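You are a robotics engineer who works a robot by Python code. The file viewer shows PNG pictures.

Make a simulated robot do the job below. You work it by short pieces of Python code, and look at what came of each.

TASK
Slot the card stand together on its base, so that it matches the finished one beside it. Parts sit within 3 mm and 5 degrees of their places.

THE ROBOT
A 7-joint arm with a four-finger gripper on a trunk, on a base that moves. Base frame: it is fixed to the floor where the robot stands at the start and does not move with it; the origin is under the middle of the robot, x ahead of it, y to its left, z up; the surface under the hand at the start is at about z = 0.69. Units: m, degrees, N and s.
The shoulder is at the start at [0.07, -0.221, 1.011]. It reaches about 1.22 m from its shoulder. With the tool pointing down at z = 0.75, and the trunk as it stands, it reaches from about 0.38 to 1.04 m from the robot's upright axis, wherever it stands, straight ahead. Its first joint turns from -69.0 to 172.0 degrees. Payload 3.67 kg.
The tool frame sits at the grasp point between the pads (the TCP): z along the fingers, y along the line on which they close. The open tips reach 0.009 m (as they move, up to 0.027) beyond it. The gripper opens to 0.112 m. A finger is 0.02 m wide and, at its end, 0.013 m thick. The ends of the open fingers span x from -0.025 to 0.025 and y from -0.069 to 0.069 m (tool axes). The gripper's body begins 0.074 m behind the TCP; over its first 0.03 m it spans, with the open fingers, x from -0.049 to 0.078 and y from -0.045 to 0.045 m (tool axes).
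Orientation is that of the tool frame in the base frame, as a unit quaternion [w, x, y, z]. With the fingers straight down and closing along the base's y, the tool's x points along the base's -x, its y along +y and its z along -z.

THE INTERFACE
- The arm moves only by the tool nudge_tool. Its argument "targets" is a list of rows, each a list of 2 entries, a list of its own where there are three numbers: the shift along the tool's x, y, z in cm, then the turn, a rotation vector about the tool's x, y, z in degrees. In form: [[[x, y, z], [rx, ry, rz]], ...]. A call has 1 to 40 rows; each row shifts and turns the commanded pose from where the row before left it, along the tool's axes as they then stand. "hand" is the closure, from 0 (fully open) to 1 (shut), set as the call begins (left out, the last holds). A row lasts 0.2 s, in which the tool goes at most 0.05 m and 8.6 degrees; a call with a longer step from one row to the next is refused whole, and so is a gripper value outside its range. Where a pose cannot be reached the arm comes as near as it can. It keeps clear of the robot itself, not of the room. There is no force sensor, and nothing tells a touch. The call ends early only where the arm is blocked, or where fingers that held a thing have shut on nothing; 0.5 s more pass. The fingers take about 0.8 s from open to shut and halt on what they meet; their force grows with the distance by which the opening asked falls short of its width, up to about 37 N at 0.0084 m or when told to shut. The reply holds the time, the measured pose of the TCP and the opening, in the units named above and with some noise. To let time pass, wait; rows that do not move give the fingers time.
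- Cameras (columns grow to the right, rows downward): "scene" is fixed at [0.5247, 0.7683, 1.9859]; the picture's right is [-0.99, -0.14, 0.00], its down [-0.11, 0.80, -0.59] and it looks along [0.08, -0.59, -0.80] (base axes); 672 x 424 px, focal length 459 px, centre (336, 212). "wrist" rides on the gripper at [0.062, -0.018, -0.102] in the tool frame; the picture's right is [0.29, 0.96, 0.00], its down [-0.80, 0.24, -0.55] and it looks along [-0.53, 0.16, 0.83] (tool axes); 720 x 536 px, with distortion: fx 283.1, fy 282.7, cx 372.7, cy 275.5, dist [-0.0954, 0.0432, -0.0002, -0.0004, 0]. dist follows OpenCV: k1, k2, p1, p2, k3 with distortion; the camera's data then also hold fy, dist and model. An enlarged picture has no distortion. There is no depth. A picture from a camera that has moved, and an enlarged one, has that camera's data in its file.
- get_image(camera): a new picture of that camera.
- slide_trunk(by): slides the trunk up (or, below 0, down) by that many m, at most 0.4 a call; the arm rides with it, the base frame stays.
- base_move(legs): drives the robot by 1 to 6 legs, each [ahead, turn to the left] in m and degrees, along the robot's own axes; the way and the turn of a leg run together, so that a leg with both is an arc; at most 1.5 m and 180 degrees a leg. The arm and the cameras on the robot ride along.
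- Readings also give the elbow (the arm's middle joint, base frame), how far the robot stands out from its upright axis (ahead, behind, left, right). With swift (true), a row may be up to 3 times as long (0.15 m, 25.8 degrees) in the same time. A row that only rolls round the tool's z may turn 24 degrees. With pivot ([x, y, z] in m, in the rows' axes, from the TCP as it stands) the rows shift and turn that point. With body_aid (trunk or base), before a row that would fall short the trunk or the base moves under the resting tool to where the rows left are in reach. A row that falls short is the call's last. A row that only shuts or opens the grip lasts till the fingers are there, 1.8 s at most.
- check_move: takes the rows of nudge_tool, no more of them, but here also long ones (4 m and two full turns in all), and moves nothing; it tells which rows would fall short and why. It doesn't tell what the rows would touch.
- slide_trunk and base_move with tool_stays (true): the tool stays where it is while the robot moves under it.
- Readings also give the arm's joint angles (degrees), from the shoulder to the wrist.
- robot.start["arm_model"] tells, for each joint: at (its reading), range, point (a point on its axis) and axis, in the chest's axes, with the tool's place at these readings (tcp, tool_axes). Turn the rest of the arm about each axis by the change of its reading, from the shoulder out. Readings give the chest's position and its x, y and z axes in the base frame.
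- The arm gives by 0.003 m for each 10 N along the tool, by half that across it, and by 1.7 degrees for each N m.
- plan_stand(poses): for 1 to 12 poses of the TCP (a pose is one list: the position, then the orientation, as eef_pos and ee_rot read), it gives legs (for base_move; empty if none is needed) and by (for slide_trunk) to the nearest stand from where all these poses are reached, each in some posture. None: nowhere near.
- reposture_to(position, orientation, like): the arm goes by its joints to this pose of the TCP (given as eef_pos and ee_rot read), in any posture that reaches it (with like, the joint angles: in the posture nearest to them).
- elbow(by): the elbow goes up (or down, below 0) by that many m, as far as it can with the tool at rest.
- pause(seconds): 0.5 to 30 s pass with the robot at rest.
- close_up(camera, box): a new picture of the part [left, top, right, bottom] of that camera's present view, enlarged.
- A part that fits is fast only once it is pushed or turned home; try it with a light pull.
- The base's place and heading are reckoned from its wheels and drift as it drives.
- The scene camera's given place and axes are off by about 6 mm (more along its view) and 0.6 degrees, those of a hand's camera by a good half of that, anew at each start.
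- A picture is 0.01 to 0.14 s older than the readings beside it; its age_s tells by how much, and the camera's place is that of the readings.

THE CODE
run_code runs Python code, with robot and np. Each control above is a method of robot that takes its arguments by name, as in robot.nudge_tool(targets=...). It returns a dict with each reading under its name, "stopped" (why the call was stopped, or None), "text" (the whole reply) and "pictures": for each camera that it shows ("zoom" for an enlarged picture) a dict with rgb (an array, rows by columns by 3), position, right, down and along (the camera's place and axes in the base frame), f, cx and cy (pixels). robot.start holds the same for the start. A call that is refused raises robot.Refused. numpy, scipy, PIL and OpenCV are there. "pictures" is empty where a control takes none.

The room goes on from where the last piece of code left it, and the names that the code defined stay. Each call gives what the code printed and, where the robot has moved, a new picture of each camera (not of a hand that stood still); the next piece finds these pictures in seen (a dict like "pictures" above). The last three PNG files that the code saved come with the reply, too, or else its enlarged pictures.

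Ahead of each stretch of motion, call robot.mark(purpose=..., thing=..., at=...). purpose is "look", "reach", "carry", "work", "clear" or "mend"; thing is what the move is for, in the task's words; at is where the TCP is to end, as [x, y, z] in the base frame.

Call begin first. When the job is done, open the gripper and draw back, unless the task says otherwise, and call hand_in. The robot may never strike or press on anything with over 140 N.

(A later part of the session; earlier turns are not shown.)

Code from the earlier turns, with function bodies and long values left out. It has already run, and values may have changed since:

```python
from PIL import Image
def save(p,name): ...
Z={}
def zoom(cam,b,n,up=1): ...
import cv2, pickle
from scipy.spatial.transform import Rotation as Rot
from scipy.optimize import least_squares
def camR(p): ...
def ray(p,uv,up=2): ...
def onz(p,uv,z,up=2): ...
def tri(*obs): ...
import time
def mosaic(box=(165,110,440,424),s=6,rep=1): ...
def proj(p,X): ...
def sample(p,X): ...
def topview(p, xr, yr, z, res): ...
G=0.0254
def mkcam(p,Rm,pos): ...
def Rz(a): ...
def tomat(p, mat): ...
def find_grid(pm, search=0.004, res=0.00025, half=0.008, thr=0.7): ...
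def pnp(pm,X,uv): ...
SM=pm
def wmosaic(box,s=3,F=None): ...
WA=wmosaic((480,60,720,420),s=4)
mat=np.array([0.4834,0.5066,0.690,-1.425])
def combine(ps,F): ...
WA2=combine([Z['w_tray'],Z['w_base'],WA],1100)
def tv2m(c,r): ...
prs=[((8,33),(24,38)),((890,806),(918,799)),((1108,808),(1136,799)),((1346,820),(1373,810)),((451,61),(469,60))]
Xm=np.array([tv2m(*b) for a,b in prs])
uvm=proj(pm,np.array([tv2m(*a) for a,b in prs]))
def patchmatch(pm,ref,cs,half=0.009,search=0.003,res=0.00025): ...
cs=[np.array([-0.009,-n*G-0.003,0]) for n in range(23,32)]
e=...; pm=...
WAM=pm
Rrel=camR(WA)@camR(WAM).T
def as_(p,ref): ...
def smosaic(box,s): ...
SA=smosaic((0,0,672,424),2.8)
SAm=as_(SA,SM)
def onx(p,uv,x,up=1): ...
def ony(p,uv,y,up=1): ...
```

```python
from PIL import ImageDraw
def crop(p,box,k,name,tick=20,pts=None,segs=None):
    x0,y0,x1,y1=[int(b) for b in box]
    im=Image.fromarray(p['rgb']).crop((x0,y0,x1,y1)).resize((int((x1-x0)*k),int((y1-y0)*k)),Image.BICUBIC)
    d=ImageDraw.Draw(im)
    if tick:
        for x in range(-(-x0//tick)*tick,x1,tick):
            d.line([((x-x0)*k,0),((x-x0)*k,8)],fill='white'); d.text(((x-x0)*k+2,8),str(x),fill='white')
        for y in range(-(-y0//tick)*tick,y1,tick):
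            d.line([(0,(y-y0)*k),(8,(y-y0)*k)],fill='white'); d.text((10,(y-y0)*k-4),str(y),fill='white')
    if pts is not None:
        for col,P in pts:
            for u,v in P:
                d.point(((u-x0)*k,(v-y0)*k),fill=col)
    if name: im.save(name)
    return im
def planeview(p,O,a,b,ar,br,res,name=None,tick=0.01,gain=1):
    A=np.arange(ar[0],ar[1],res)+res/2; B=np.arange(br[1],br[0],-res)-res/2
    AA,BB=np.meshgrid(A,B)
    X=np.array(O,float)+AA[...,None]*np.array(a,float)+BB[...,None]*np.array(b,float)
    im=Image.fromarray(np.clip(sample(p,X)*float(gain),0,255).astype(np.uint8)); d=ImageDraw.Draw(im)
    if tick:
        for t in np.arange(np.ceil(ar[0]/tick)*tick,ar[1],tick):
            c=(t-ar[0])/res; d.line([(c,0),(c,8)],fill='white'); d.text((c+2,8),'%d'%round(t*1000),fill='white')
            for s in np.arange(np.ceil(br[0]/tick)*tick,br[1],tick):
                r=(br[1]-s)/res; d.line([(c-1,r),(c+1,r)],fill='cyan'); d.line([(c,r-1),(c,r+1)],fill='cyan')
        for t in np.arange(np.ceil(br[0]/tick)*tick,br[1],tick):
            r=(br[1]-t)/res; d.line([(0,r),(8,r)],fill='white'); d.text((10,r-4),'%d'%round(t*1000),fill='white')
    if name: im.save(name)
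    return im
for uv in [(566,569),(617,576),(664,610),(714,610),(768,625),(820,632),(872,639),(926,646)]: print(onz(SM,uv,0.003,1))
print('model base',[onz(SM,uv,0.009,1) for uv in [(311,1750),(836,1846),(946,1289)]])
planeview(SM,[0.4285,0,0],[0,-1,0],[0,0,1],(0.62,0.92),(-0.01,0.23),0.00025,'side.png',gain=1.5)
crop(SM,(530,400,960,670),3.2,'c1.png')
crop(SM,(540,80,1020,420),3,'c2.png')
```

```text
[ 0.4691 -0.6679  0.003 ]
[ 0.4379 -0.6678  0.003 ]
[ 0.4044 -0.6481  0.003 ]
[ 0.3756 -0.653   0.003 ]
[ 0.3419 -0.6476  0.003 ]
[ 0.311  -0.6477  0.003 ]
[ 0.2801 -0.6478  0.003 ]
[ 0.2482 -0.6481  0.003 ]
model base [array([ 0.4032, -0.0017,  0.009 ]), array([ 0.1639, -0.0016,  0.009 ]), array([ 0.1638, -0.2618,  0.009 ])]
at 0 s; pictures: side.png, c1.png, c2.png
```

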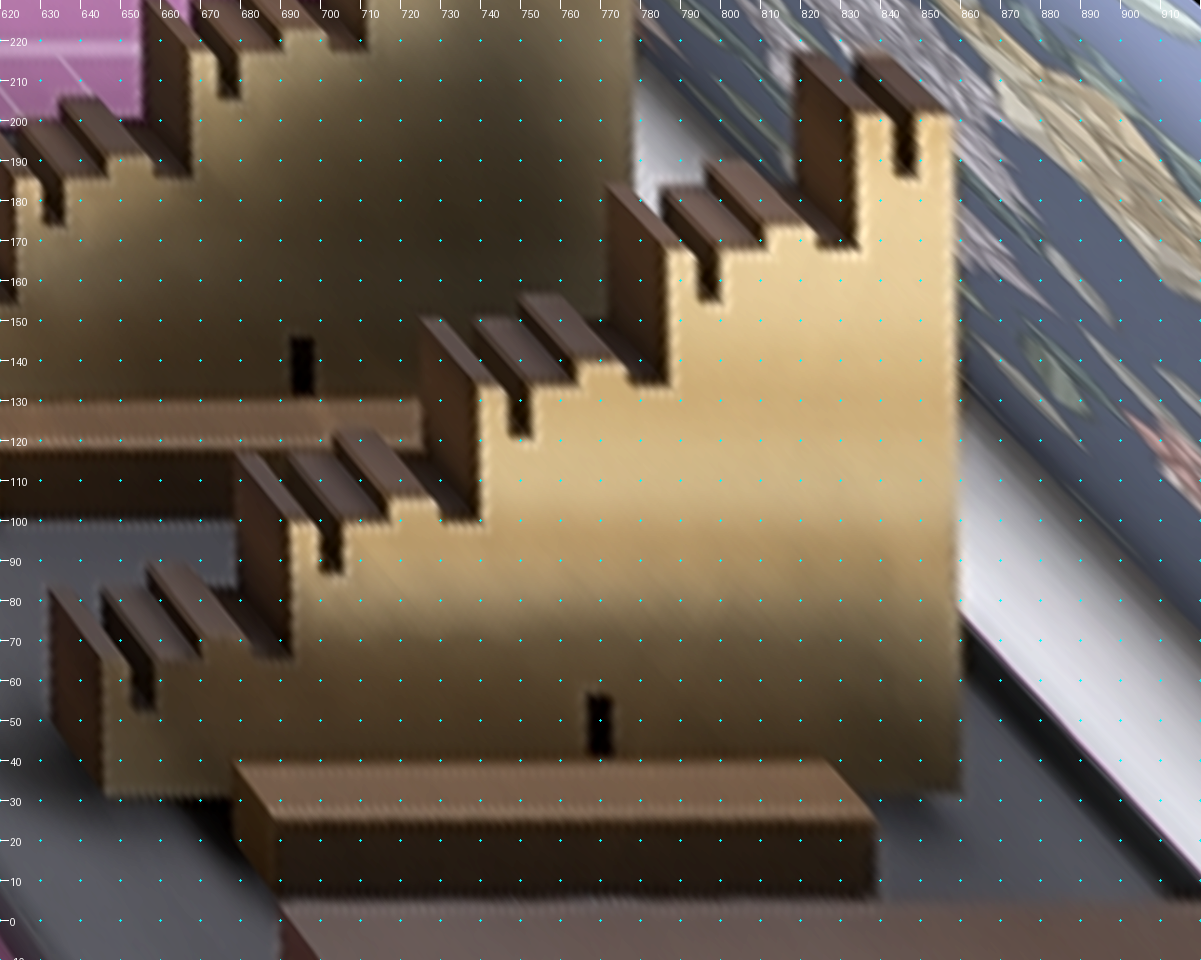

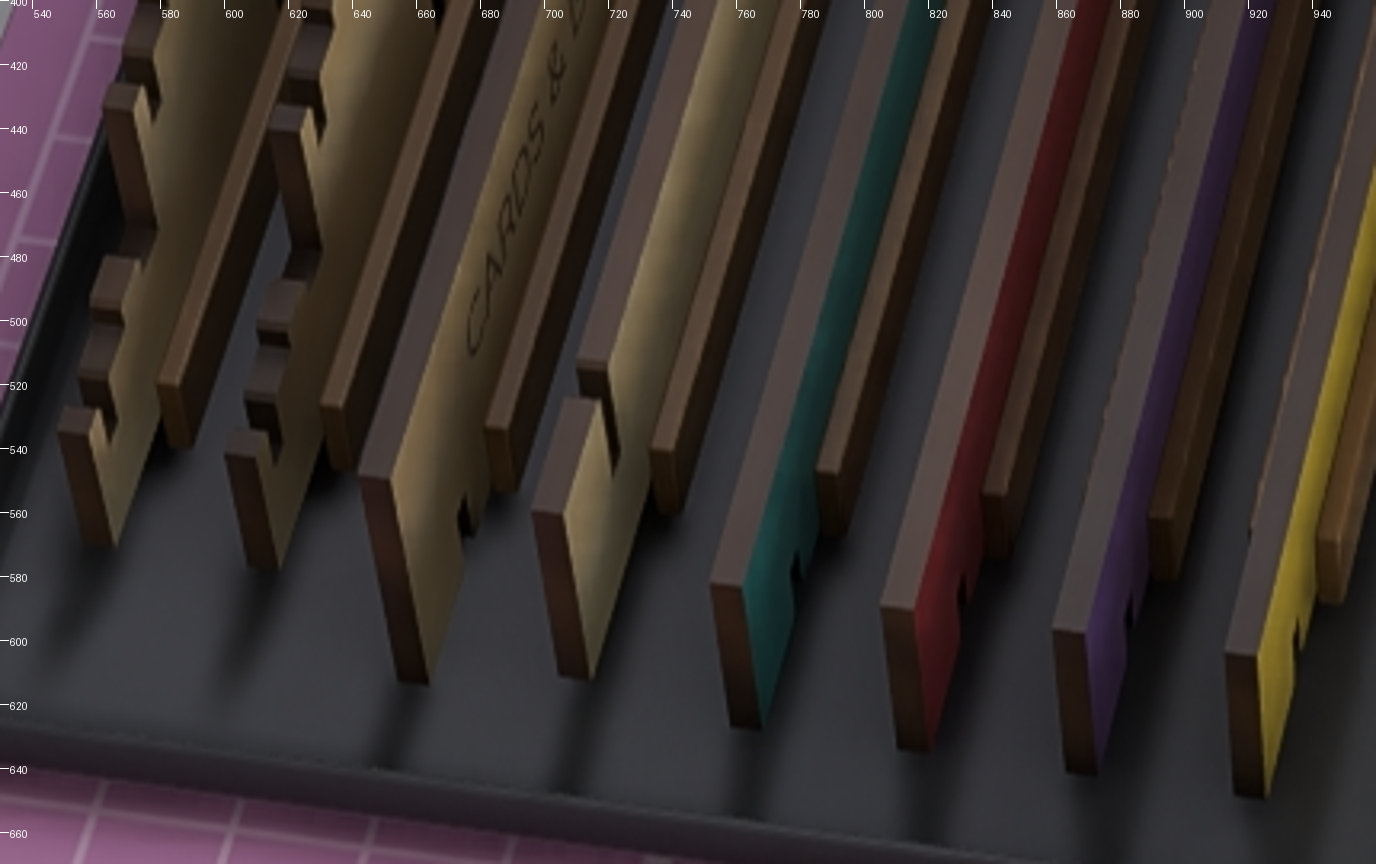

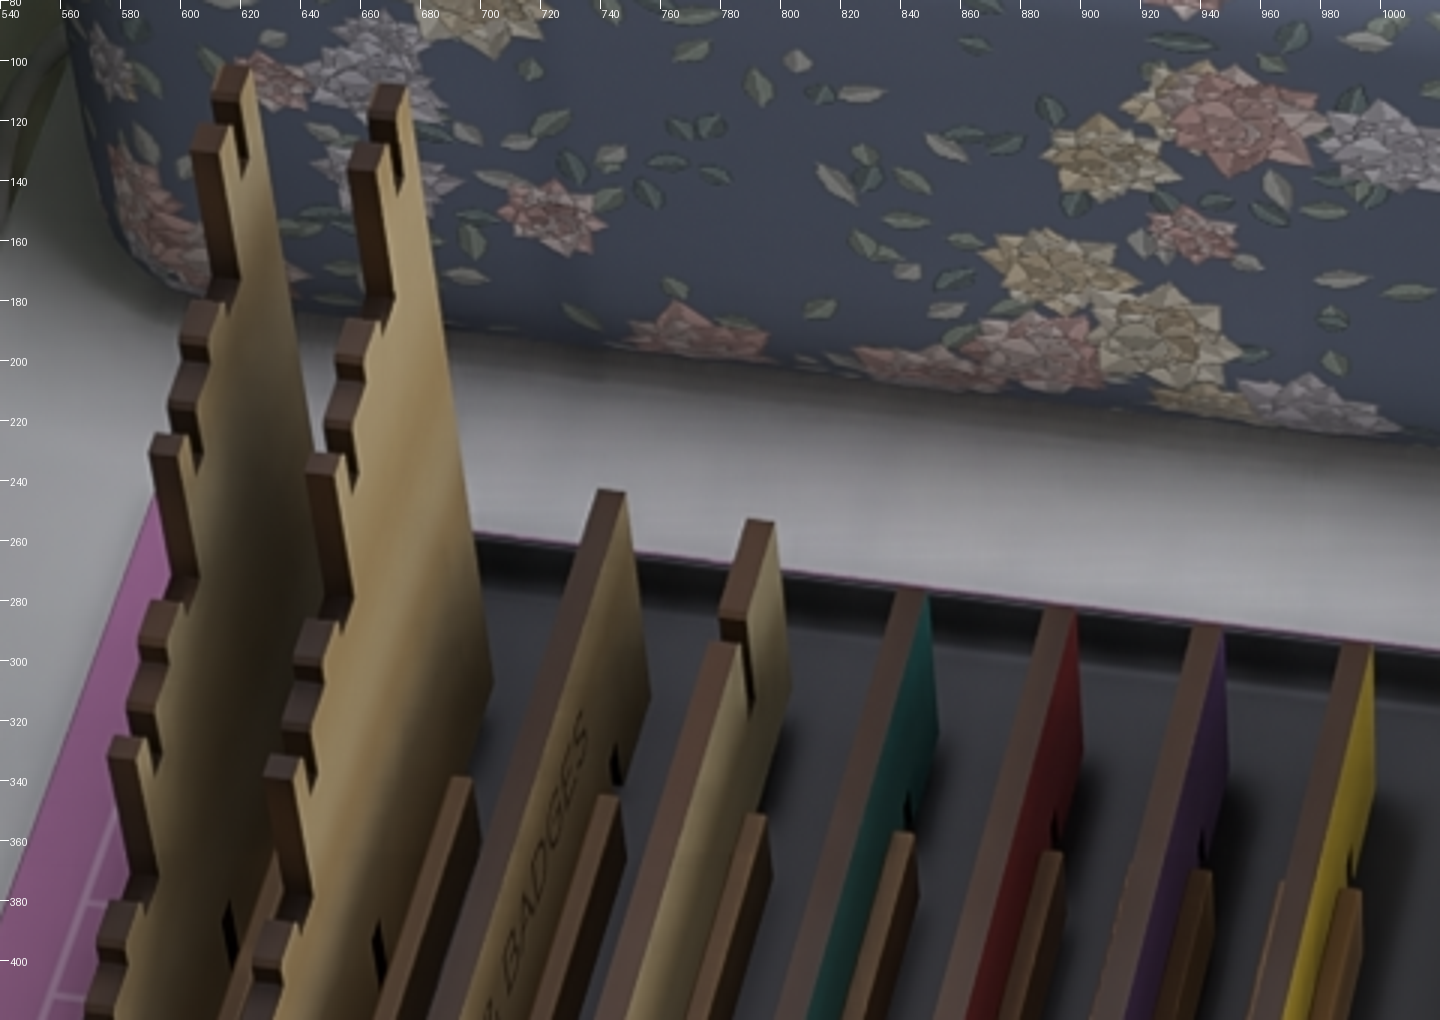

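```python
lib=r'''
from matplotlib.path import Path as MPath
'''
P=dict(t=6.0,tb=9.0,Bx=239.5,By=260.2,Ys=90.6,u0=-107.7,R=47.5,H=34.4,H0=34.4,uL=107.7,sl=10.3,sw=6.6,sd=13.0,tc=30.5,tw=12.0,th=6.0,
       gs=12.5,gd=16.0,ub=17.3,bh=50.0,bL=250.0,bt=40.2,ua=-65.2,uc=70.5,tl=20.0,td=8.5,hl=20.6,L=242.0,rh=42.0,rs=13.0,gh=62.0,gsl=16.0,shw=32.0,shl=12.6,Ht=34.4)
def rect(a0,a1,b0,b1): return [(a0,b0),(a1,b0),(a1,b1),(a0,b1)]
def shape(kind,P):
    # loops in 2D, axes (ia,ib,ic), extrusion range; own frame, mm
    g=type('g',(),P); t=g.t
    if kind=='base':
        L=[rect(-g.Bx/2,g.Bx/2,-g.By/2,g.By/2)]
        for s in(-1,1):
            for u in(g.ua,g.uc): L.append(rect(u-g.hl/2,u+g.hl/2,s*g.Ys-g.sw/2,s*g.Ys+g.sw/2))
            L.append(rect(g.ub-g.sw/2,g.ub+g.sw/2,s*g.bt-g.hl/2,s*g.bt+g.hl/2))
        return L,(0,1,2),(-g.tb,0)
    if kind=='side':
        o=[(g.u0,0)]
        o+=[(g.ua-g.tl/2,0),(g.ua-g.tl/2,-g.td),(g.ua+g.tl/2,-g.td),(g.ua+g.tl/2,0)]
        o+=[(g.ub-g.sw/2,0),(g.ub-g.sw/2,g.bh/2),(g.ub+g.sw/2,g.bh/2),(g.ub+g.sw/2,0)]
        o+=[(g.uc-g.tl/2,0),(g.uc-g.tl/2,-g.td),(g.uc+g.tl/2,-g.td),(g.uc+g.tl/2,0)]
        zt=g.H0+3*g.H+g.Ht; s=g.u0+4*g.R
        o+=[(g.uL,0),(g.uL,zt),(s+g.gs+g.sw/2,zt),(s+g.gs+g.sw/2,zt-g.gd),(s+g.gs-g.sw/2,zt-g.gd),(s+g.gs-g.sw/2,zt),(s,zt)]
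        for i in(3,2,1,0):
            s=g.u0+i*g.R; z=g.H0+i*g.H
            o+=[(s+g.R,z),(s+g.tc+g.tw/2,z),(s+g.tc+g.tw/2,z+g.th),(s+g.tc-g.tw/2,z+g.th),(s+g.tc-g.tw/2,z),(s+g.sl+g.sw/2,z),(s+g.sl+g.sw/2,z-g.sd),(s+g.sl-g.sw/2,z-g.sd),(s+g.sl-g.sw/2,z),(s,z)]
        return [o],(0,2,1),(-t/2,t/2)
    if kind=='brace':
        o=[(-g.bL/2,0)]
        for s in(-1,1): o+=[(s*g.bt-g.tl/2,0),(s*g.bt-g.tl/2,-g.td),(s*g.bt+g.tl/2,-g.td),(s*g.bt+g.tl/2,0)]
        o+=[(g.bL/2,0),(g.bL/2,g.bh)]
        for s in(1,-1): o+=[(s*g.Ys+g.sw/2,g.bh),(s*g.Ys+g.sw/2,g.bh/2),(s*g.Ys-g.sw/2,g.bh/2),(s*g.Ys-g.sw/2,g.bh)]
        o+=[(-g.bL/2,g.bh)]
        return [o],(1,2,0),(-t/2,t/2)
    if kind in('rail','sign'):
        h,d=(g.rh,g.rs) if kind=='rail' else (g.gh,g.gsl)
        o=[(-g.L/2,0)]
        for s in(-1,1): o+=[(s*g.Ys-g.sw/2,0),(s*g.Ys-g.sw/2,d),(s*g.Ys+g.sw/2,d),(s*g.Ys+g.sw/2,0)]
        o+=[(g.L/2,0),(g.L/2,h),(-g.L/2,h)]
        return [o],(1,2,0),(-t/2,t/2)
    if kind=='shelf':
        L=[rect(-g.shw/2,g.shw/2,-g.L/2,g.L/2)]
        for s in(-1,1): L.append(rect(-g.shl/2,g.shl/2,s*g.Ys-g.sw/2,s*g.Ys+g.sw/2))
        return L,(0,1,2),(0,t)
def edges(kind,P):
    L,ax,(c0,c1)=shape(kind,P); E=[]
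    for o in L:
        o=np.array(o); n=np.roll(o,-1,0); k=len(o)
        f=lambda q,c:np.c_[q,np.full(k,c)]
        E+=[np.stack([f(o,c0),f(n,c0)],1),np.stack([f(o,c1),f(n,c1)],1),np.stack([f(o,c0),f(o,c1)],1)]
    E=np.concatenate(E); O=np.zeros_like(E); O[...,list(ax)]=E
    return O/1000
def boxes(kind,P):
    L,ax,(c0,c1)=shape(kind,P)
    hs=[(min(a[0],b[0]),max(a[0],b[0]),a[1]) for o in L for a,b in zip(o,o[1:]+o[:1]) if abs(a[1]-b[1])<1e-9]
    xs=sorted(set(round(p[0],6) for o in L for p in o)); B=[]
    for a,b in zip(xs,xs[1:]):
        m=(a+b)/2; ys=sorted(h[2] for h in hs if h[0]<m<h[1])
        for y0,y1 in zip(ys[::2],ys[1::2]): B.append([(a,y0,c0),(b,y1,c1)])
    B=np.array(B); O=np.zeros_like(B); O[...,list(ax)]=B
    return O/1000
def TT(p=(0,0,0),rv=(0,0,0)):
    T=np.eye(4); T[:3,:3]=Rot.from_rotvec(rv,degrees=True).as_matrix(); T[:3,3]=p; return T
def app(T,X): return np.asarray(X)@T[:3,:3].T+T[:3,3]
inv=np.linalg.inv
def show(T): return 'p(mm)=%s rpy=%s'%(np.round(T[:3,3]*1000,2),np.round(Rot.from_matrix(T[:3,:3]).as_euler('xyz',degrees=True),2))
def hidden(C,X,occ,eps=0.0003):
    h=np.zeros(len(X),bool)
    for B,T in occ:
        Ti=inv(T); o=app(Ti,C); d=app(Ti,X)-o; Ln=np.linalg.norm(d,axis=1); d=d/Ln[:,None]; d[abs(d)<1e-12]=1e-12
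        t0=(B[None,:,0]-o)/d[:,None]; t1=(B[None,:,1]-o)/d[:,None]
        tn=np.maximum(np.minimum(t0,t1).max(2),0); tf=np.minimum(np.maximum(t0,t1).min(2),Ln[:,None])
        h|=((tf-tn)>eps*0.3).any(1)
    return h
def samples(kind,P,step=0.0015,trim=0.001):
    E=edges(kind,P); I=[];F=[]
    for i,e in enumerate(E):
        l=np.linalg.norm(e[1]-e[0]); n=max(2,int((l-2*trim)/step)+1)
        if l<2.2*trim: continue
        I+=[i]*n; F+=list(np.linspace(trim/l,1-trim/l,n))
    return np.array(I),np.array(F)
def pts(E,I,F): return E[I,0]+(E[I,1]-E[I,0])*F[:,None]
def overlay(p,objs,box,k,name,extra=[],step=0.0012,tick=0,only=None):
    occ=[(boxes(kd,P),T) for kd,T in objs.values()]+extra; PP=[]
    for n,(kd,T) in objs.items():
        if only and n not in only: continue
        I,F=samples(kd,P,step,0.0001); X=app(T,pts(edges(kd,P),I,F))
        X=X[((X-p['position'])@camR(p))[:,2]>0.02]
        X=X[~hidden(p['position'],X,occ)]
        uv=proj(p,X); PP.append(('#00ff40',np.vstack([uv,uv+[1/k,0]])))
    if box is None: box=(0,0,p['rgb'].shape[1],p['rgb'].shape[0])
    return crop(p,box,k,name,tick,PP)
def design(n,P):
    g=type('g',(),P)
    if n=='base': return 'base',TT()
    if n=='brace': return 'brace',TT((g.ub/1000,0,0))
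    if n[:4]=='side': return 'side',TT((0,(1 if n[4]=='L' else -1)*g.Ys/1000,0))
    if n[:5]=='shelf': i=int(n[5]); return 'shelf',TT(((g.u0+i*g.R+g.tc)/1000,0,(g.H0+i*g.H)/1000))
    if n[:4]=='rail': i=int(n[4]); return 'rail',TT(((g.u0+i*g.R+g.sl)/1000,0,(g.H0+i*g.H-g.sd-g.rs)/1000))
    if n=='sign': return 'sign',TT(((g.u0+4*g.R+g.gs)/1000,0,(g.H0+3*g.H+g.Ht-g.gd-g.gsl)/1000))
NAMES=['base','brace','sideL','sideR']+['shelf%d'%i for i in range(4)]+['rail%d'%i for i in range(4)]+['sign']
def assembly(T,P,names=NAMES,pre='m_'): return {pre+n:(design(n,P)[0],T@design(n,P)[1]) for n in names}
Tm=TT((0.2836,-0.1317,0.009))
overlay(SM,assembly(Tm,P),(230,1030,970,1480),2.2,'o1.png')
overlay(SM,assembly(Tm,P),(230,1480,900,1870),2.4,'o2.png')
a=planeview(SM,[0.4005,0,0],[0,-1,0],[0,0,1],(0.62,0.90),(0,0.1),0.00025,gain=1.8)
b=planeview(SM,[0.3696,0,0],[0,-1,0],[0,0,1],(0.62,0.90),(0,0.1),0.00025,gain=1.8)
c=planeview(SM,[0.3388,0,0],[0,-1,0],[0,0,1],(0.62,0.90),(0,0.1),0.00025,gain=2.2)
Image.fromarray(np.vstack([a,b,c])).save('pl.png')
```

```text
at 0 s; pictures: o1.png, o2.png, pl.png
```

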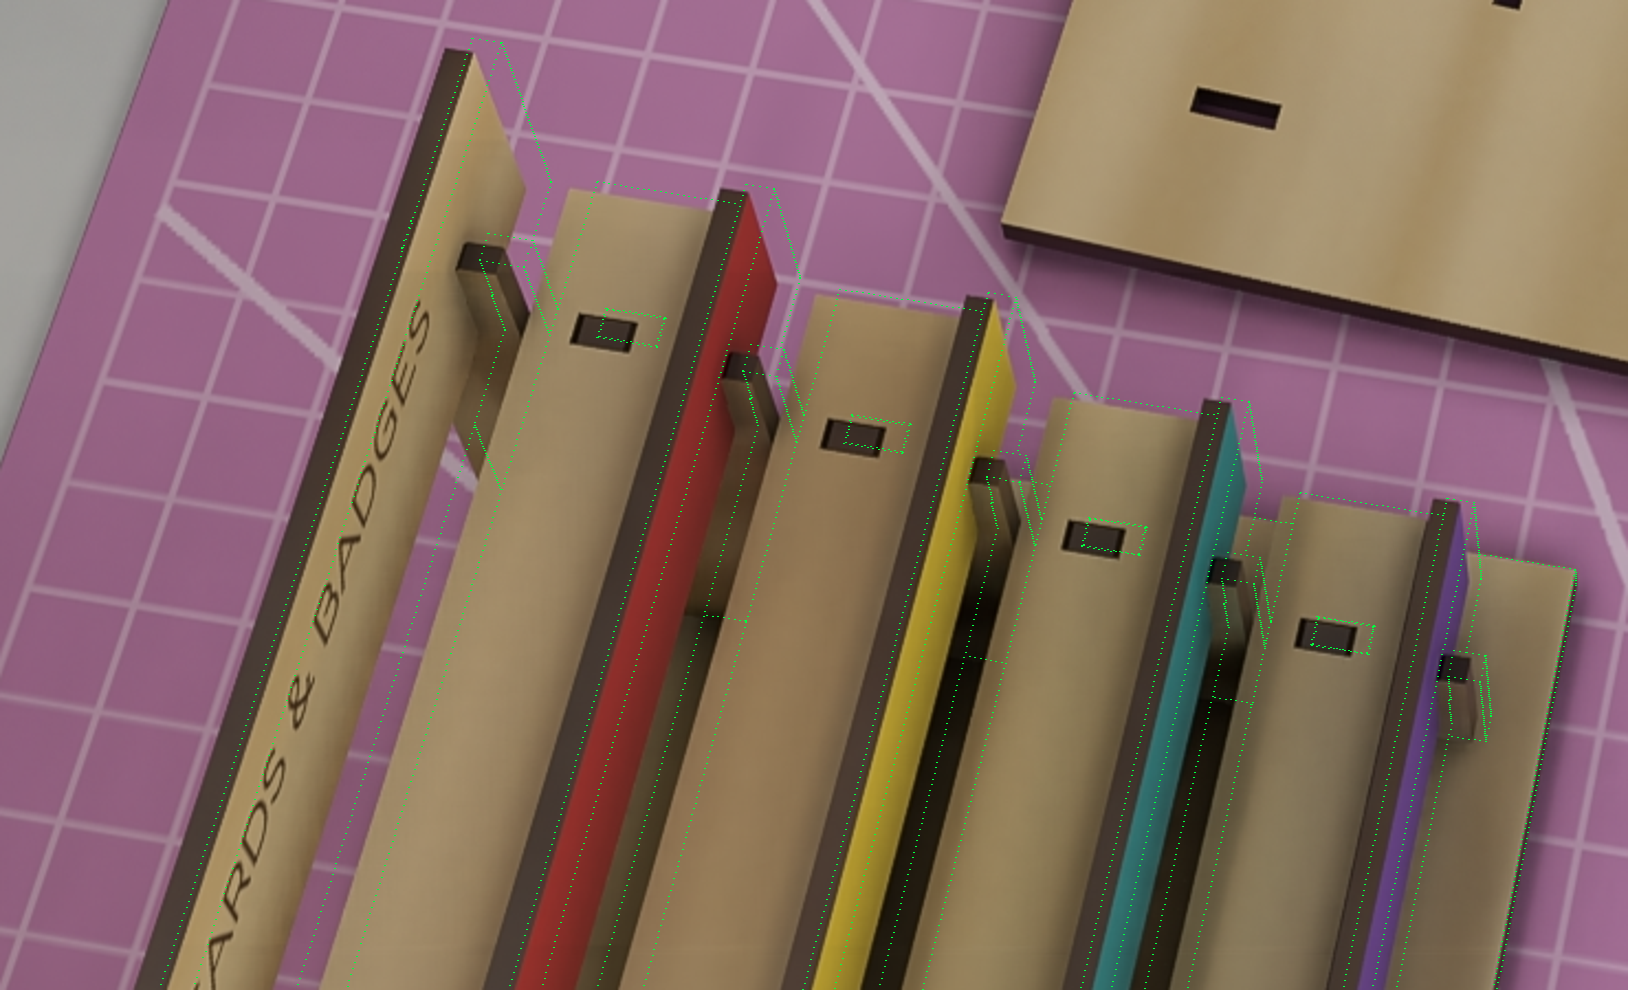

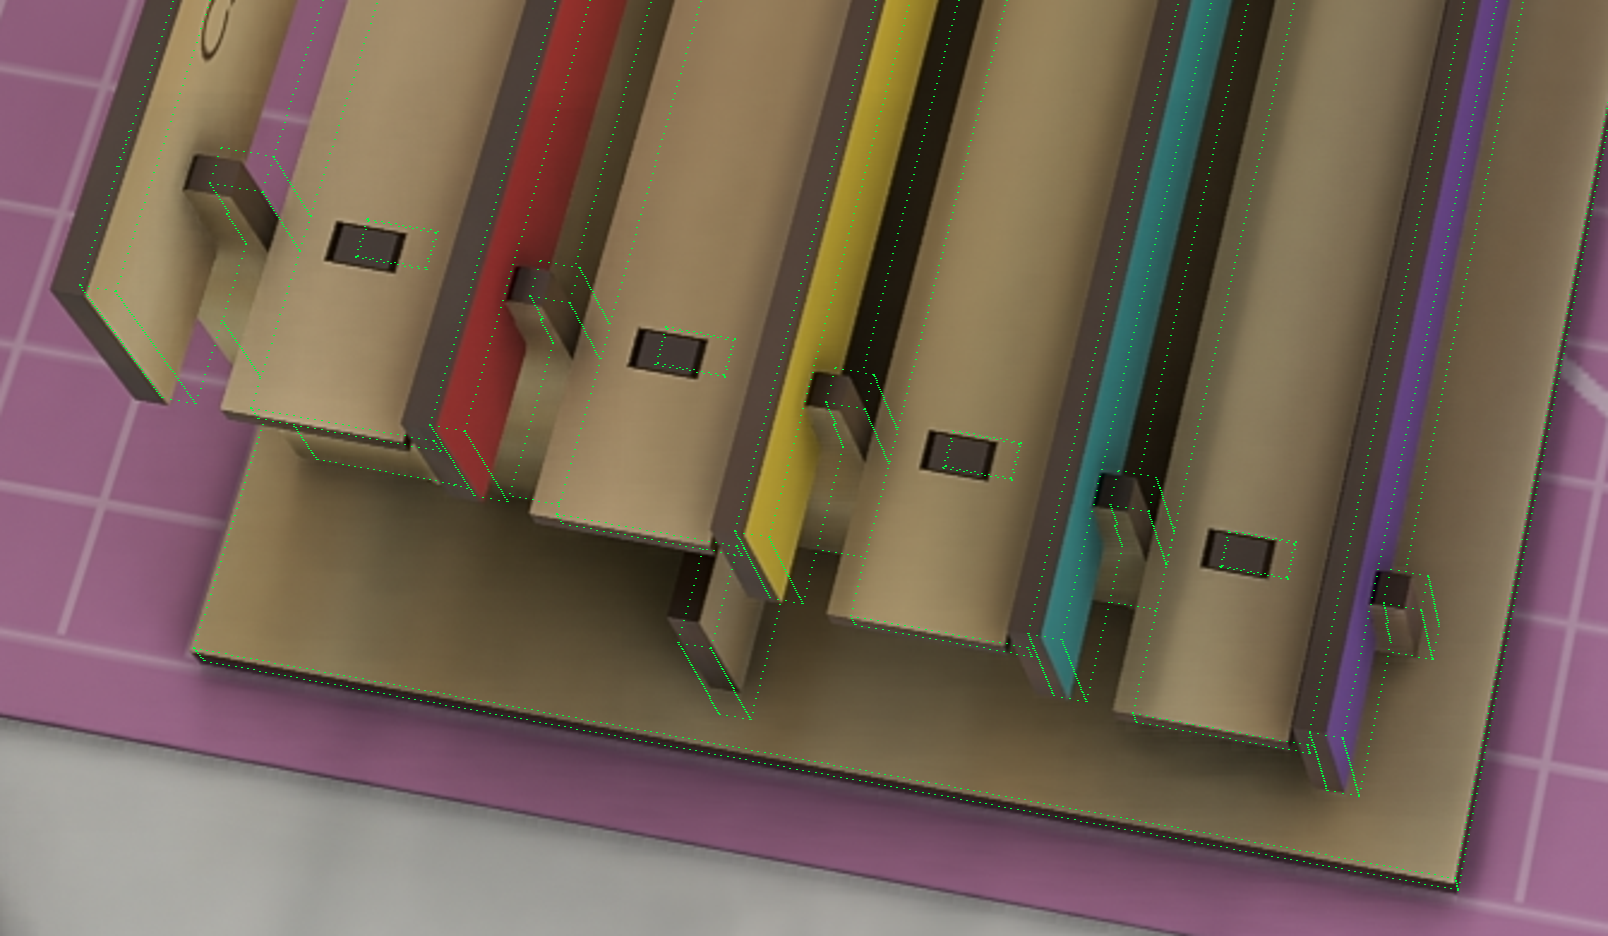

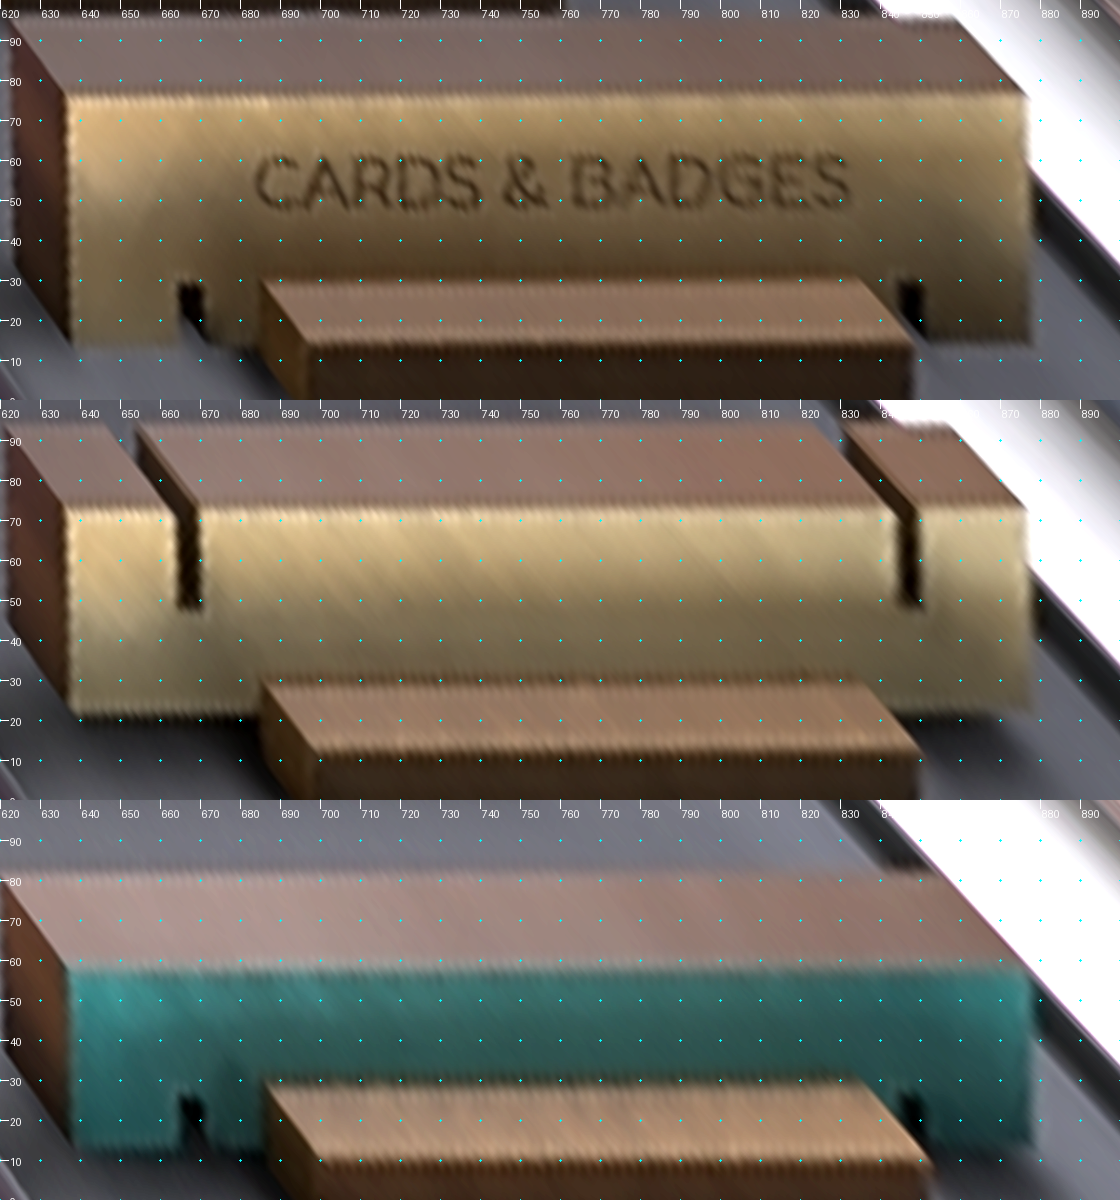

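```python
from scipy.ndimage import map_coordinates, gaussian_filter1d
from scipy.spatial import cKDTree
def measure(p,objs,P,rad,extra=[],step=0.0015,only=None,gmin=3.0,sep=3.0,mask=None,trim=0.001):
    occ=[(boxes(kd,P),T) for kd,T in objs.values()]+extra
    H,Wd=p['rgb'].shape[:2]; rec=[]; C=np.array(p['position']); Rc=camR(p)
    alluv=[];alln=[]
    for n,(kd,T) in objs.items():
        E=edges(kd,P); I,F=samples(kd,P,step,trim); X=app(T,pts(E,I,F))
        ok=((X-C)@Rc)[:,2]>0.02; I,F,X=I[ok],F[ok],X[ok]
        uv=proj(p,X); m=rad+4
        ok=(uv[:,0]>m)&(uv[:,1]>m)&(uv[:,0]<Wd-m)&(uv[:,1]<H-m); I,F,X,uv=I[ok],F[ok],X[ok],uv[ok]
        if len(X)==0: continue
        ok=~hidden(C,X,occ); I,F,X,uv=I[ok],F[ok],X[ok],uv[ok]
        if len(X)==0: continue
        D=(E[I,1]-E[I,0])@T[:3,:3].T; D/=np.linalg.norm(D,axis=1)[:,None]
        tg=proj(p,X+D*1e-4)-uv; sp=np.linalg.norm(tg,axis=1); tg/=sp[:,None]; nr=np.c_[-tg[:,1],tg[:,0]]
        rec.append([n,I,F,uv,nr,sp*step*1e4]); alluv.append(uv); alln.append(nr)
    if not rec: return []
    alluv=np.vstack(alluv); tree=cKDTree(alluv); img=p['rgb'].astype(np.float32); out=[]
    s=np.arange(-rad-2,rad+2.01,0.25)
    for n,I,F,uv,nr,sp in rec:
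        if only and n not in only: continue
        dd,jj=tree.query(uv,k=min(10,len(alluv))); dv=alluv[jj]-uv[:,None]
        dn=abs((dv*nr[:,None]).sum(2)); dt=abs(dv[...,0]*nr[:,None,1]-dv[...,1]*nr[:,None,0])
        amb=((dn>0.35)&(dn<sep)&(dt<np.maximum(1.0,0.55*sp)[:,None])).any(1)
        Q=(uv[:,None]+nr[:,None]*s[None,:,None]-0.5)
        tg=np.c_[nr[:,1],-nr[:,0]]; prof=0
        for o in(-0.7,0,0.7):
            q=(Q+o*tg[:,None]).astype(np.float32); prof=prof+cv2.remap(img,q[...,0],q[...,1],cv2.INTER_LINEAR)/3
        g=np.sqrt((gaussian_filter1d(prof,2.4,axis=1,order=1,mode='nearest')**2).mean(2))*4
        pk=np.zeros_like(g,bool); pk[:,1:-1]=(g[:,1:-1]>=g[:,:-2])&(g[:,1:-1]>g[:,2:]); pk&=(abs(s)<=rad)[None]&(g>gmin)
        sc=np.where(pk,np.sqrt(g)*np.exp(-0.5*(s/(rad*0.8))**2),0); k=sc.argmax(1); ar=np.arange(len(k))
        ok=(sc[ar,k]>0)&~amb&(prof.max(2).min(1)>0.5); k=np.clip(k,1,len(s)-2)
        if mask is not None: ok&=mask(p,uv,prof)
        den=g[ar,k-1]-2*g[ar,k]+g[ar,k+1]; den[den==0]=-1
        off=s[k]+0.125*(g[ar,k-1]-g[ar,k+1])/den
        cnt=np.bincount(I[ok],minlength=I.max()+1)[I]
        w=np.clip(g[ar,k]/10,0.3,1)/np.maximum(1,cnt/12)**0.3
        if ok.any(): out.append((n,I[ok],F[ok],(uv+nr*off[:,None])[ok],nr[ok],w[ok]))
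    return out
def resid(p,objs,P,meas,cache=None):
    r=[np.zeros(0)]; cache={} if cache is None else cache
    for n,I,F,uv,nr,w in meas:
        kd,T=objs[n]
        if kd not in cache: cache[kd]=edges(kd,P)
        r.append(((proj(p,app(T,pts(cache[kd],I,F)))-uv)*nr).sum(1)*w)
    return np.concatenate(r)
def fit(model,x0,sig,rads=(5,3,2,1.5),verbose=True,**kw):
    # model(x)-> P, [(cam,objs,opts)]
    x=np.array(x0,float); x0=x.copy(); sig=np.array(sig,float)
    for rad in rads:
        P_,views=model(x)
        ms=[measure(c,o,P_,rad*op.get('k',1),**{**kw,**{k:v for k,v in op.items() if k not in('k','w')}}) for c,o,op in views]
        def f(x,split=False):
            P_,views=model(x); cache={}
            rs=[resid(c,o,P_,m,cache)*op.get('w',1) for (c,o,op),m in zip(views,ms)]
            if split: return rs
            r=np.concatenate(rs); c=max(0.3,rad*0.2)
            r=np.sign(r)*c*np.sqrt(np.log1p((r/c)**2))
            return np.r_[r,(x-x0)/sig*0.5]
        s=least_squares(f,x,x_scale=sig,max_nfev=15,diff_step=None); x=s.x
    rs=f(x,True); cov=np.linalg.inv(s.jac.T@s.jac)*0.25
    if verbose: print('fit n',[len(r) for r in rs],'mad',[round(float(np.median(abs(r))),2) if len(r) else None for r in rs])
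    fit.ms=ms
    return x,np.sqrt(np.diag(cov))
P.update(u0=-104.2,R=48.2,H=34.1,H0=34.1,Ht=34.1,uL=113,ub=20.3,bL=241.5,L=241.5,rh=44.3,shl=13.5,Ys=90.4)
def shelfT(a,b,z):
    a=np.array(a);b=np.array(b); d=b-a; return [*(500*(a+b)),z,0,0,np.degrees(np.arctan2(-d[0],d[1]))]
poses={'s1':('shelf',shelfT((0.1994,-0.8556),(0.1992,-0.6747),18.5)),
's2':('shelf',shelfT((0.0916,-0.82),(0.0799,-0.639),18.5)),
's3':('shelf',shelfT((0.0088,-0.847),(0.1377,-0.7199),24.6)),
'yellow':('rail',[251.2,-768.9,3,0,0,0]),'purple':('rail',[283,-768.7,3,0,0,0]),'red':('rail',[314,-768.7,3,0,0,0]),'teal':('rail',[345,-768.7,3,0,0,0]),
'brace':('brace',[376,-768.7,12,0,0,0]),'sign':('sign',[407.2,-768.7,3,0,0,0]),
'sideA':('side',[438,-764.5,12,0,0,-90]),'sideB':('side',[469.2,-764.5,12,0,0,-90]),
'base':('base',[187,-445.3,13,-1.16,-0.95,-3.1])}
def T6(v): return TT(np.array(v[:3])/1000,(0,0,0))@TT(rv=(v[3],v[4],0))@TT(rv=(0,0,v[5]))
objs={n:(k,T6(v)) for n,(k,v) in poses.items()}; objs.update(assembly(Tm,P))
overlay(SM,objs,(530,90,1120,670),2.4,'o1.png')
overlay(SM,objs,(230,690,1270,1870),1.4,'o2.png')
```

```text
at 0 s; pictures: o1.png, o2.png
```

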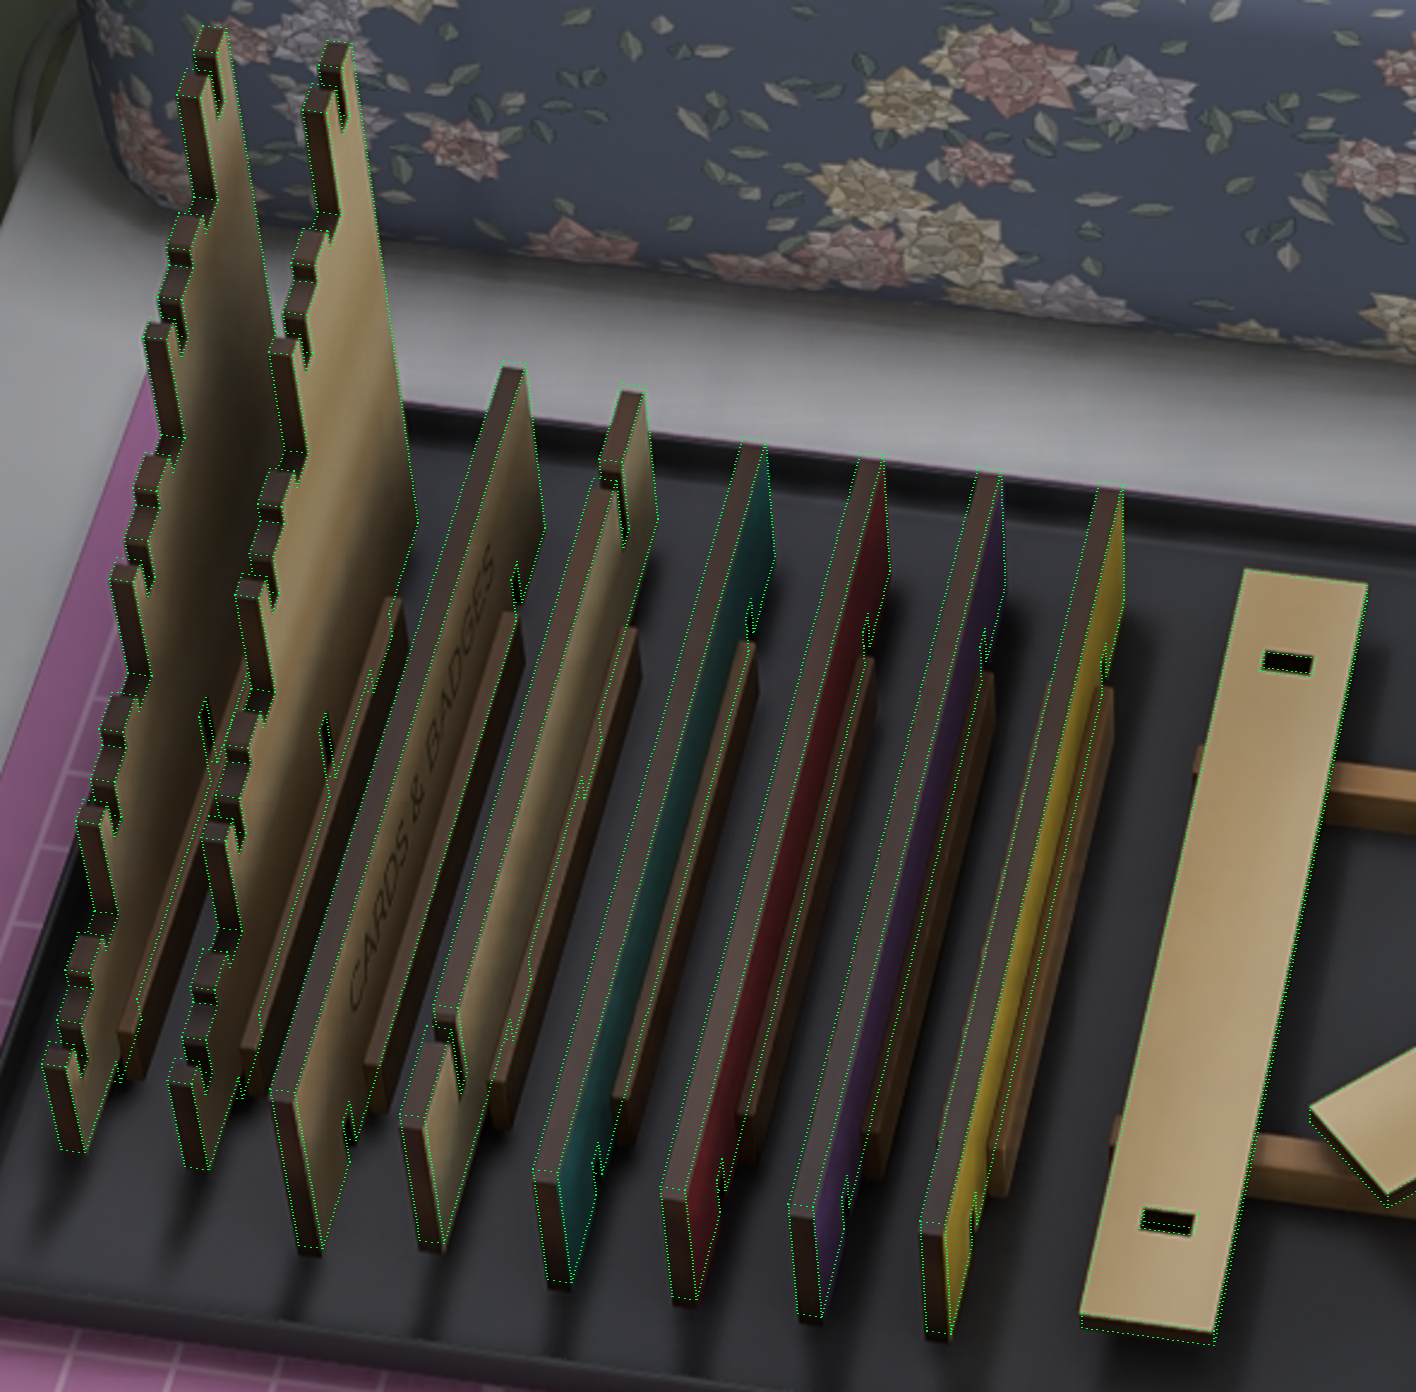

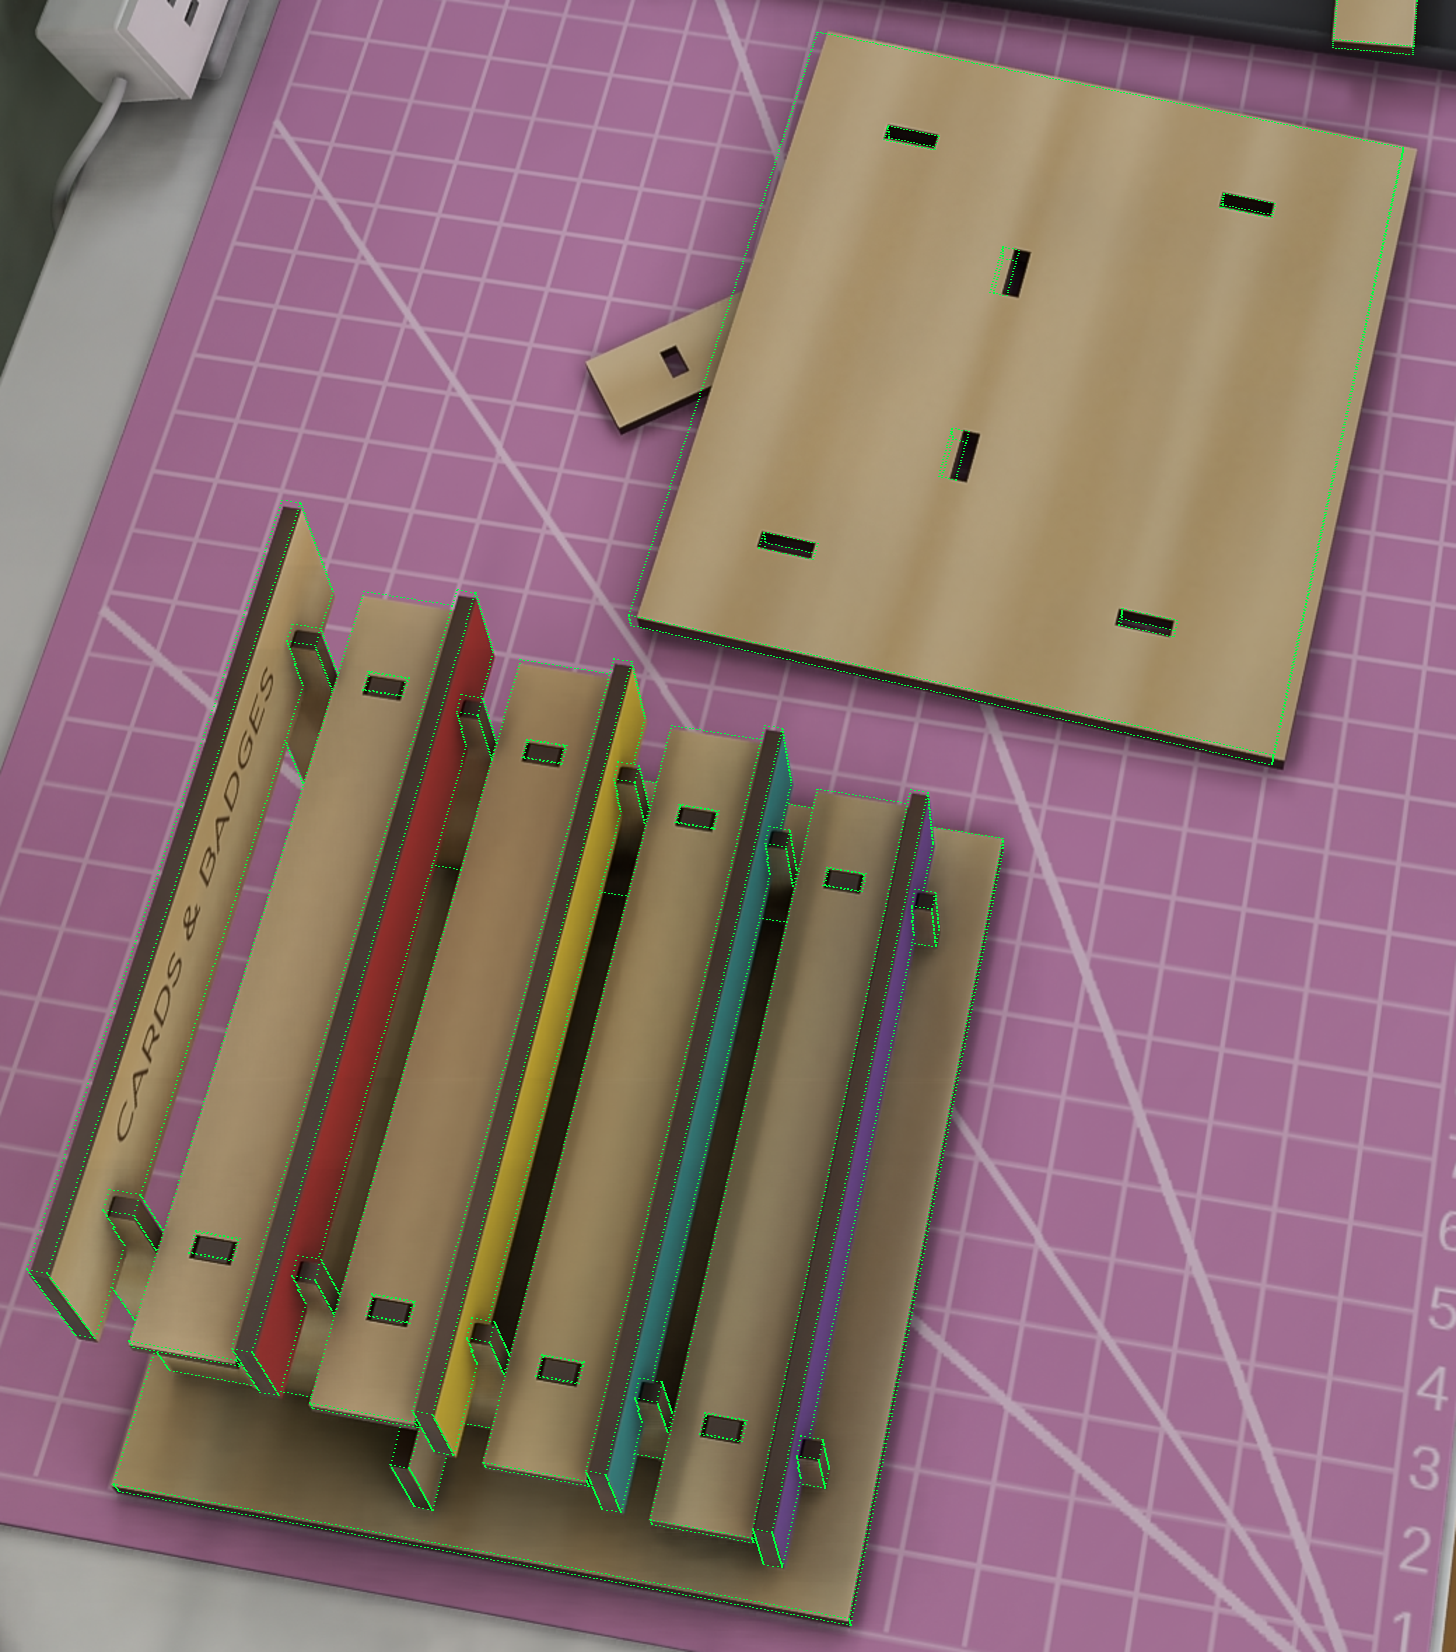

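```python
P.update(ua=-60.5,uc=75.2,Bx=240,hl=21,H=33.9,H0=34,Ht=34)
poses['base']=('base',[182.2,-445.3,13.2,-1.16,-0.95,-3.1])
a=onz(SM,(649,948),0.006,1);b=onz(SM,(673,994),0.006,1);h=onz(SM,(711.5,948),0.006,1);print(a,b,h)
c_=onz(SM,(757,899),0.006,1); u=(a-c_);u/=np.linalg.norm(u);print(u)
poses['s4']=('shelf',shelfT((h-u*0.181)[:2],h[:2],0))
for n in ['yellow','purple','red','teal','brace','sign']: poses[n][1][1]+=1.3
rack=np.array([[(x/1000+s*0.006-0.0022,-0.843,0.003),(x/1000+s*0.006+0.0022,-0.692,0.023)] for x in [251.2,283,314,345,376,407.2,438,469.2] for s in(-1,1)])
keys=[k for k in P if k not in('td','tl')]
pn=list(poses)
def model(x):
    P_=dict(P); P_.update(zip(keys,x[:len(keys)])); v=x[len(keys):]
    o={n:(poses[n][0],T6(v[6*i:6*i+6])) for i,n in enumerate(pn)}
    m=v[6*len(pn):]
    o.update(assembly(T6([m[0],m[1],P_['tb'],0,0,m[2]]),P_))
    return P_,[(SM,o,dict(extra=[(rack,np.eye(4))])),(WAM,o,dict(only=['s1','s2','s3','s4','base','m_base','m_brace']))]
x0=[P[k] for k in keys]; sig=[1.0]*len(keys)
for n in pn:
    x0+=list(poses[n][1]); sig+={'base':[2,2,2,1,1,1],'s4':[2,2,.01,.01,.01,2]}.get(n,[2,2,1,0.05,0.05,1] if poses[n][0]=='shelf' else [2,2,0.5,0.01,1,0.3])
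x0+=[283.6,-131.7,0]; sig+=[1,1,0.3]
t=time.time(); x,sd=fit(model,x0,sig,rads=(4,2.5,1.5),step=0.002); print(time.time()-t)
print({k:(round(float(a),2),round(float(b),2)) for k,a,b in zip(keys,x,sd)})
for i,n in enumerate(pn): print(n,x[len(keys)+6*i:][:6].round(2))
print(x[-3:])
P1,views=model(x); Pold=P; P=P1; objs=views[0][1]; xfit0=x
overlay(SM,objs,(530,90,1120,670),2.4,'o1.png',extra=[(rack,np.eye(4))])
overlay(SM,objs,(230,690,1270,1870),1.4,'o2.png')
```

```text
[ 0.3564 -0.4254  0.006 ] [ 0.337  -0.4005  0.006 ] [ 0.3234 -0.431   0.006 ]
[0.7881 0.6155 0.    ]
fit n [7758, 1758] mad [0.07, 0.1]
45.15906095504761
{'t': (6.04, 0.01), 'tb': (8.88, 0.04), 'Bx': (241.44, 0.06), 'By': (261.74, 0.05), 'Ys': (90.57, 0.02), 'u0': (-104.39, 0.06), 'R': (48.37, 0.01), 'H': (33.65, 0.04), 'H0': (31.93, 0.15), 'uL': (112.62, 0.09), 'sl': (10.13, 0.03), 'sw': (6.46, 0.05), 'sd': (13.11, 0.51), 'tc': (31.12, 0.04), 'tw': (12.12, 0.25), 'th': (5.7, 0.15), 'gs': (12.25, 0.05), 'gd': (16.48, 0.59), 'ub': (20.36, 0.05), 'bh': (49.98, 0.13), 'bL': (242.36, 0.17), 'bt': (40.21, 0.16), 'ua': (-60.29, 0.12), 'uc': (75.44, 0.14), 'hl': (20.19, 0.17), 'L': (241.6, 0.03), 'rh': (44.93, 0.12), 'rs': (13.31, 0.51), 'gh': (62.86, 0.14), 'gsl': (16.12, 0.58), 'shw': (32.5, 0.03), 'shl': (12.3, 0.08), 'Ht': (33.68, 0.17)}
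s1 [ 199.45 -765.31   18.67   -0.05   -0.      0.03]
s2 [  85.79 -729.23   18.15   -0.03   -0.01    3.75]
s3 [  73.38 -783.24   24.38    0.01   -0.02  -45.47]
yellow [ 250.72 -765.88    3.02   -0.      0.22   -0.05]
purple [ 281.9  -765.75    3.01   -0.      0.08   -0.04]
red [ 313.02 -765.65    3.03   -0.      0.04   -0.02]
teal [ 344.16 -765.61    3.01   -0.      0.     -0.03]
brace [ 375.2  -765.69   12.04   -0.      0.42    0.02]
sign [ 406.46 -765.77    3.07   -0.      0.2    -0.02]
sideA [ 437.85 -765.89   12.58   -0.      0.57  -90.19]
sideB [ 468.74 -765.48   12.77   -0.      0.64  -90.23]
base [ 182.18 -445.     13.22   -1.16   -0.95   -3.28]
s4 [ 251.65 -486.31   -0.     -0.      0.    -52.19]
[ 283.341  -131.6793    0.0095]
at 0 s; pictures: o1.png, o2.png
```

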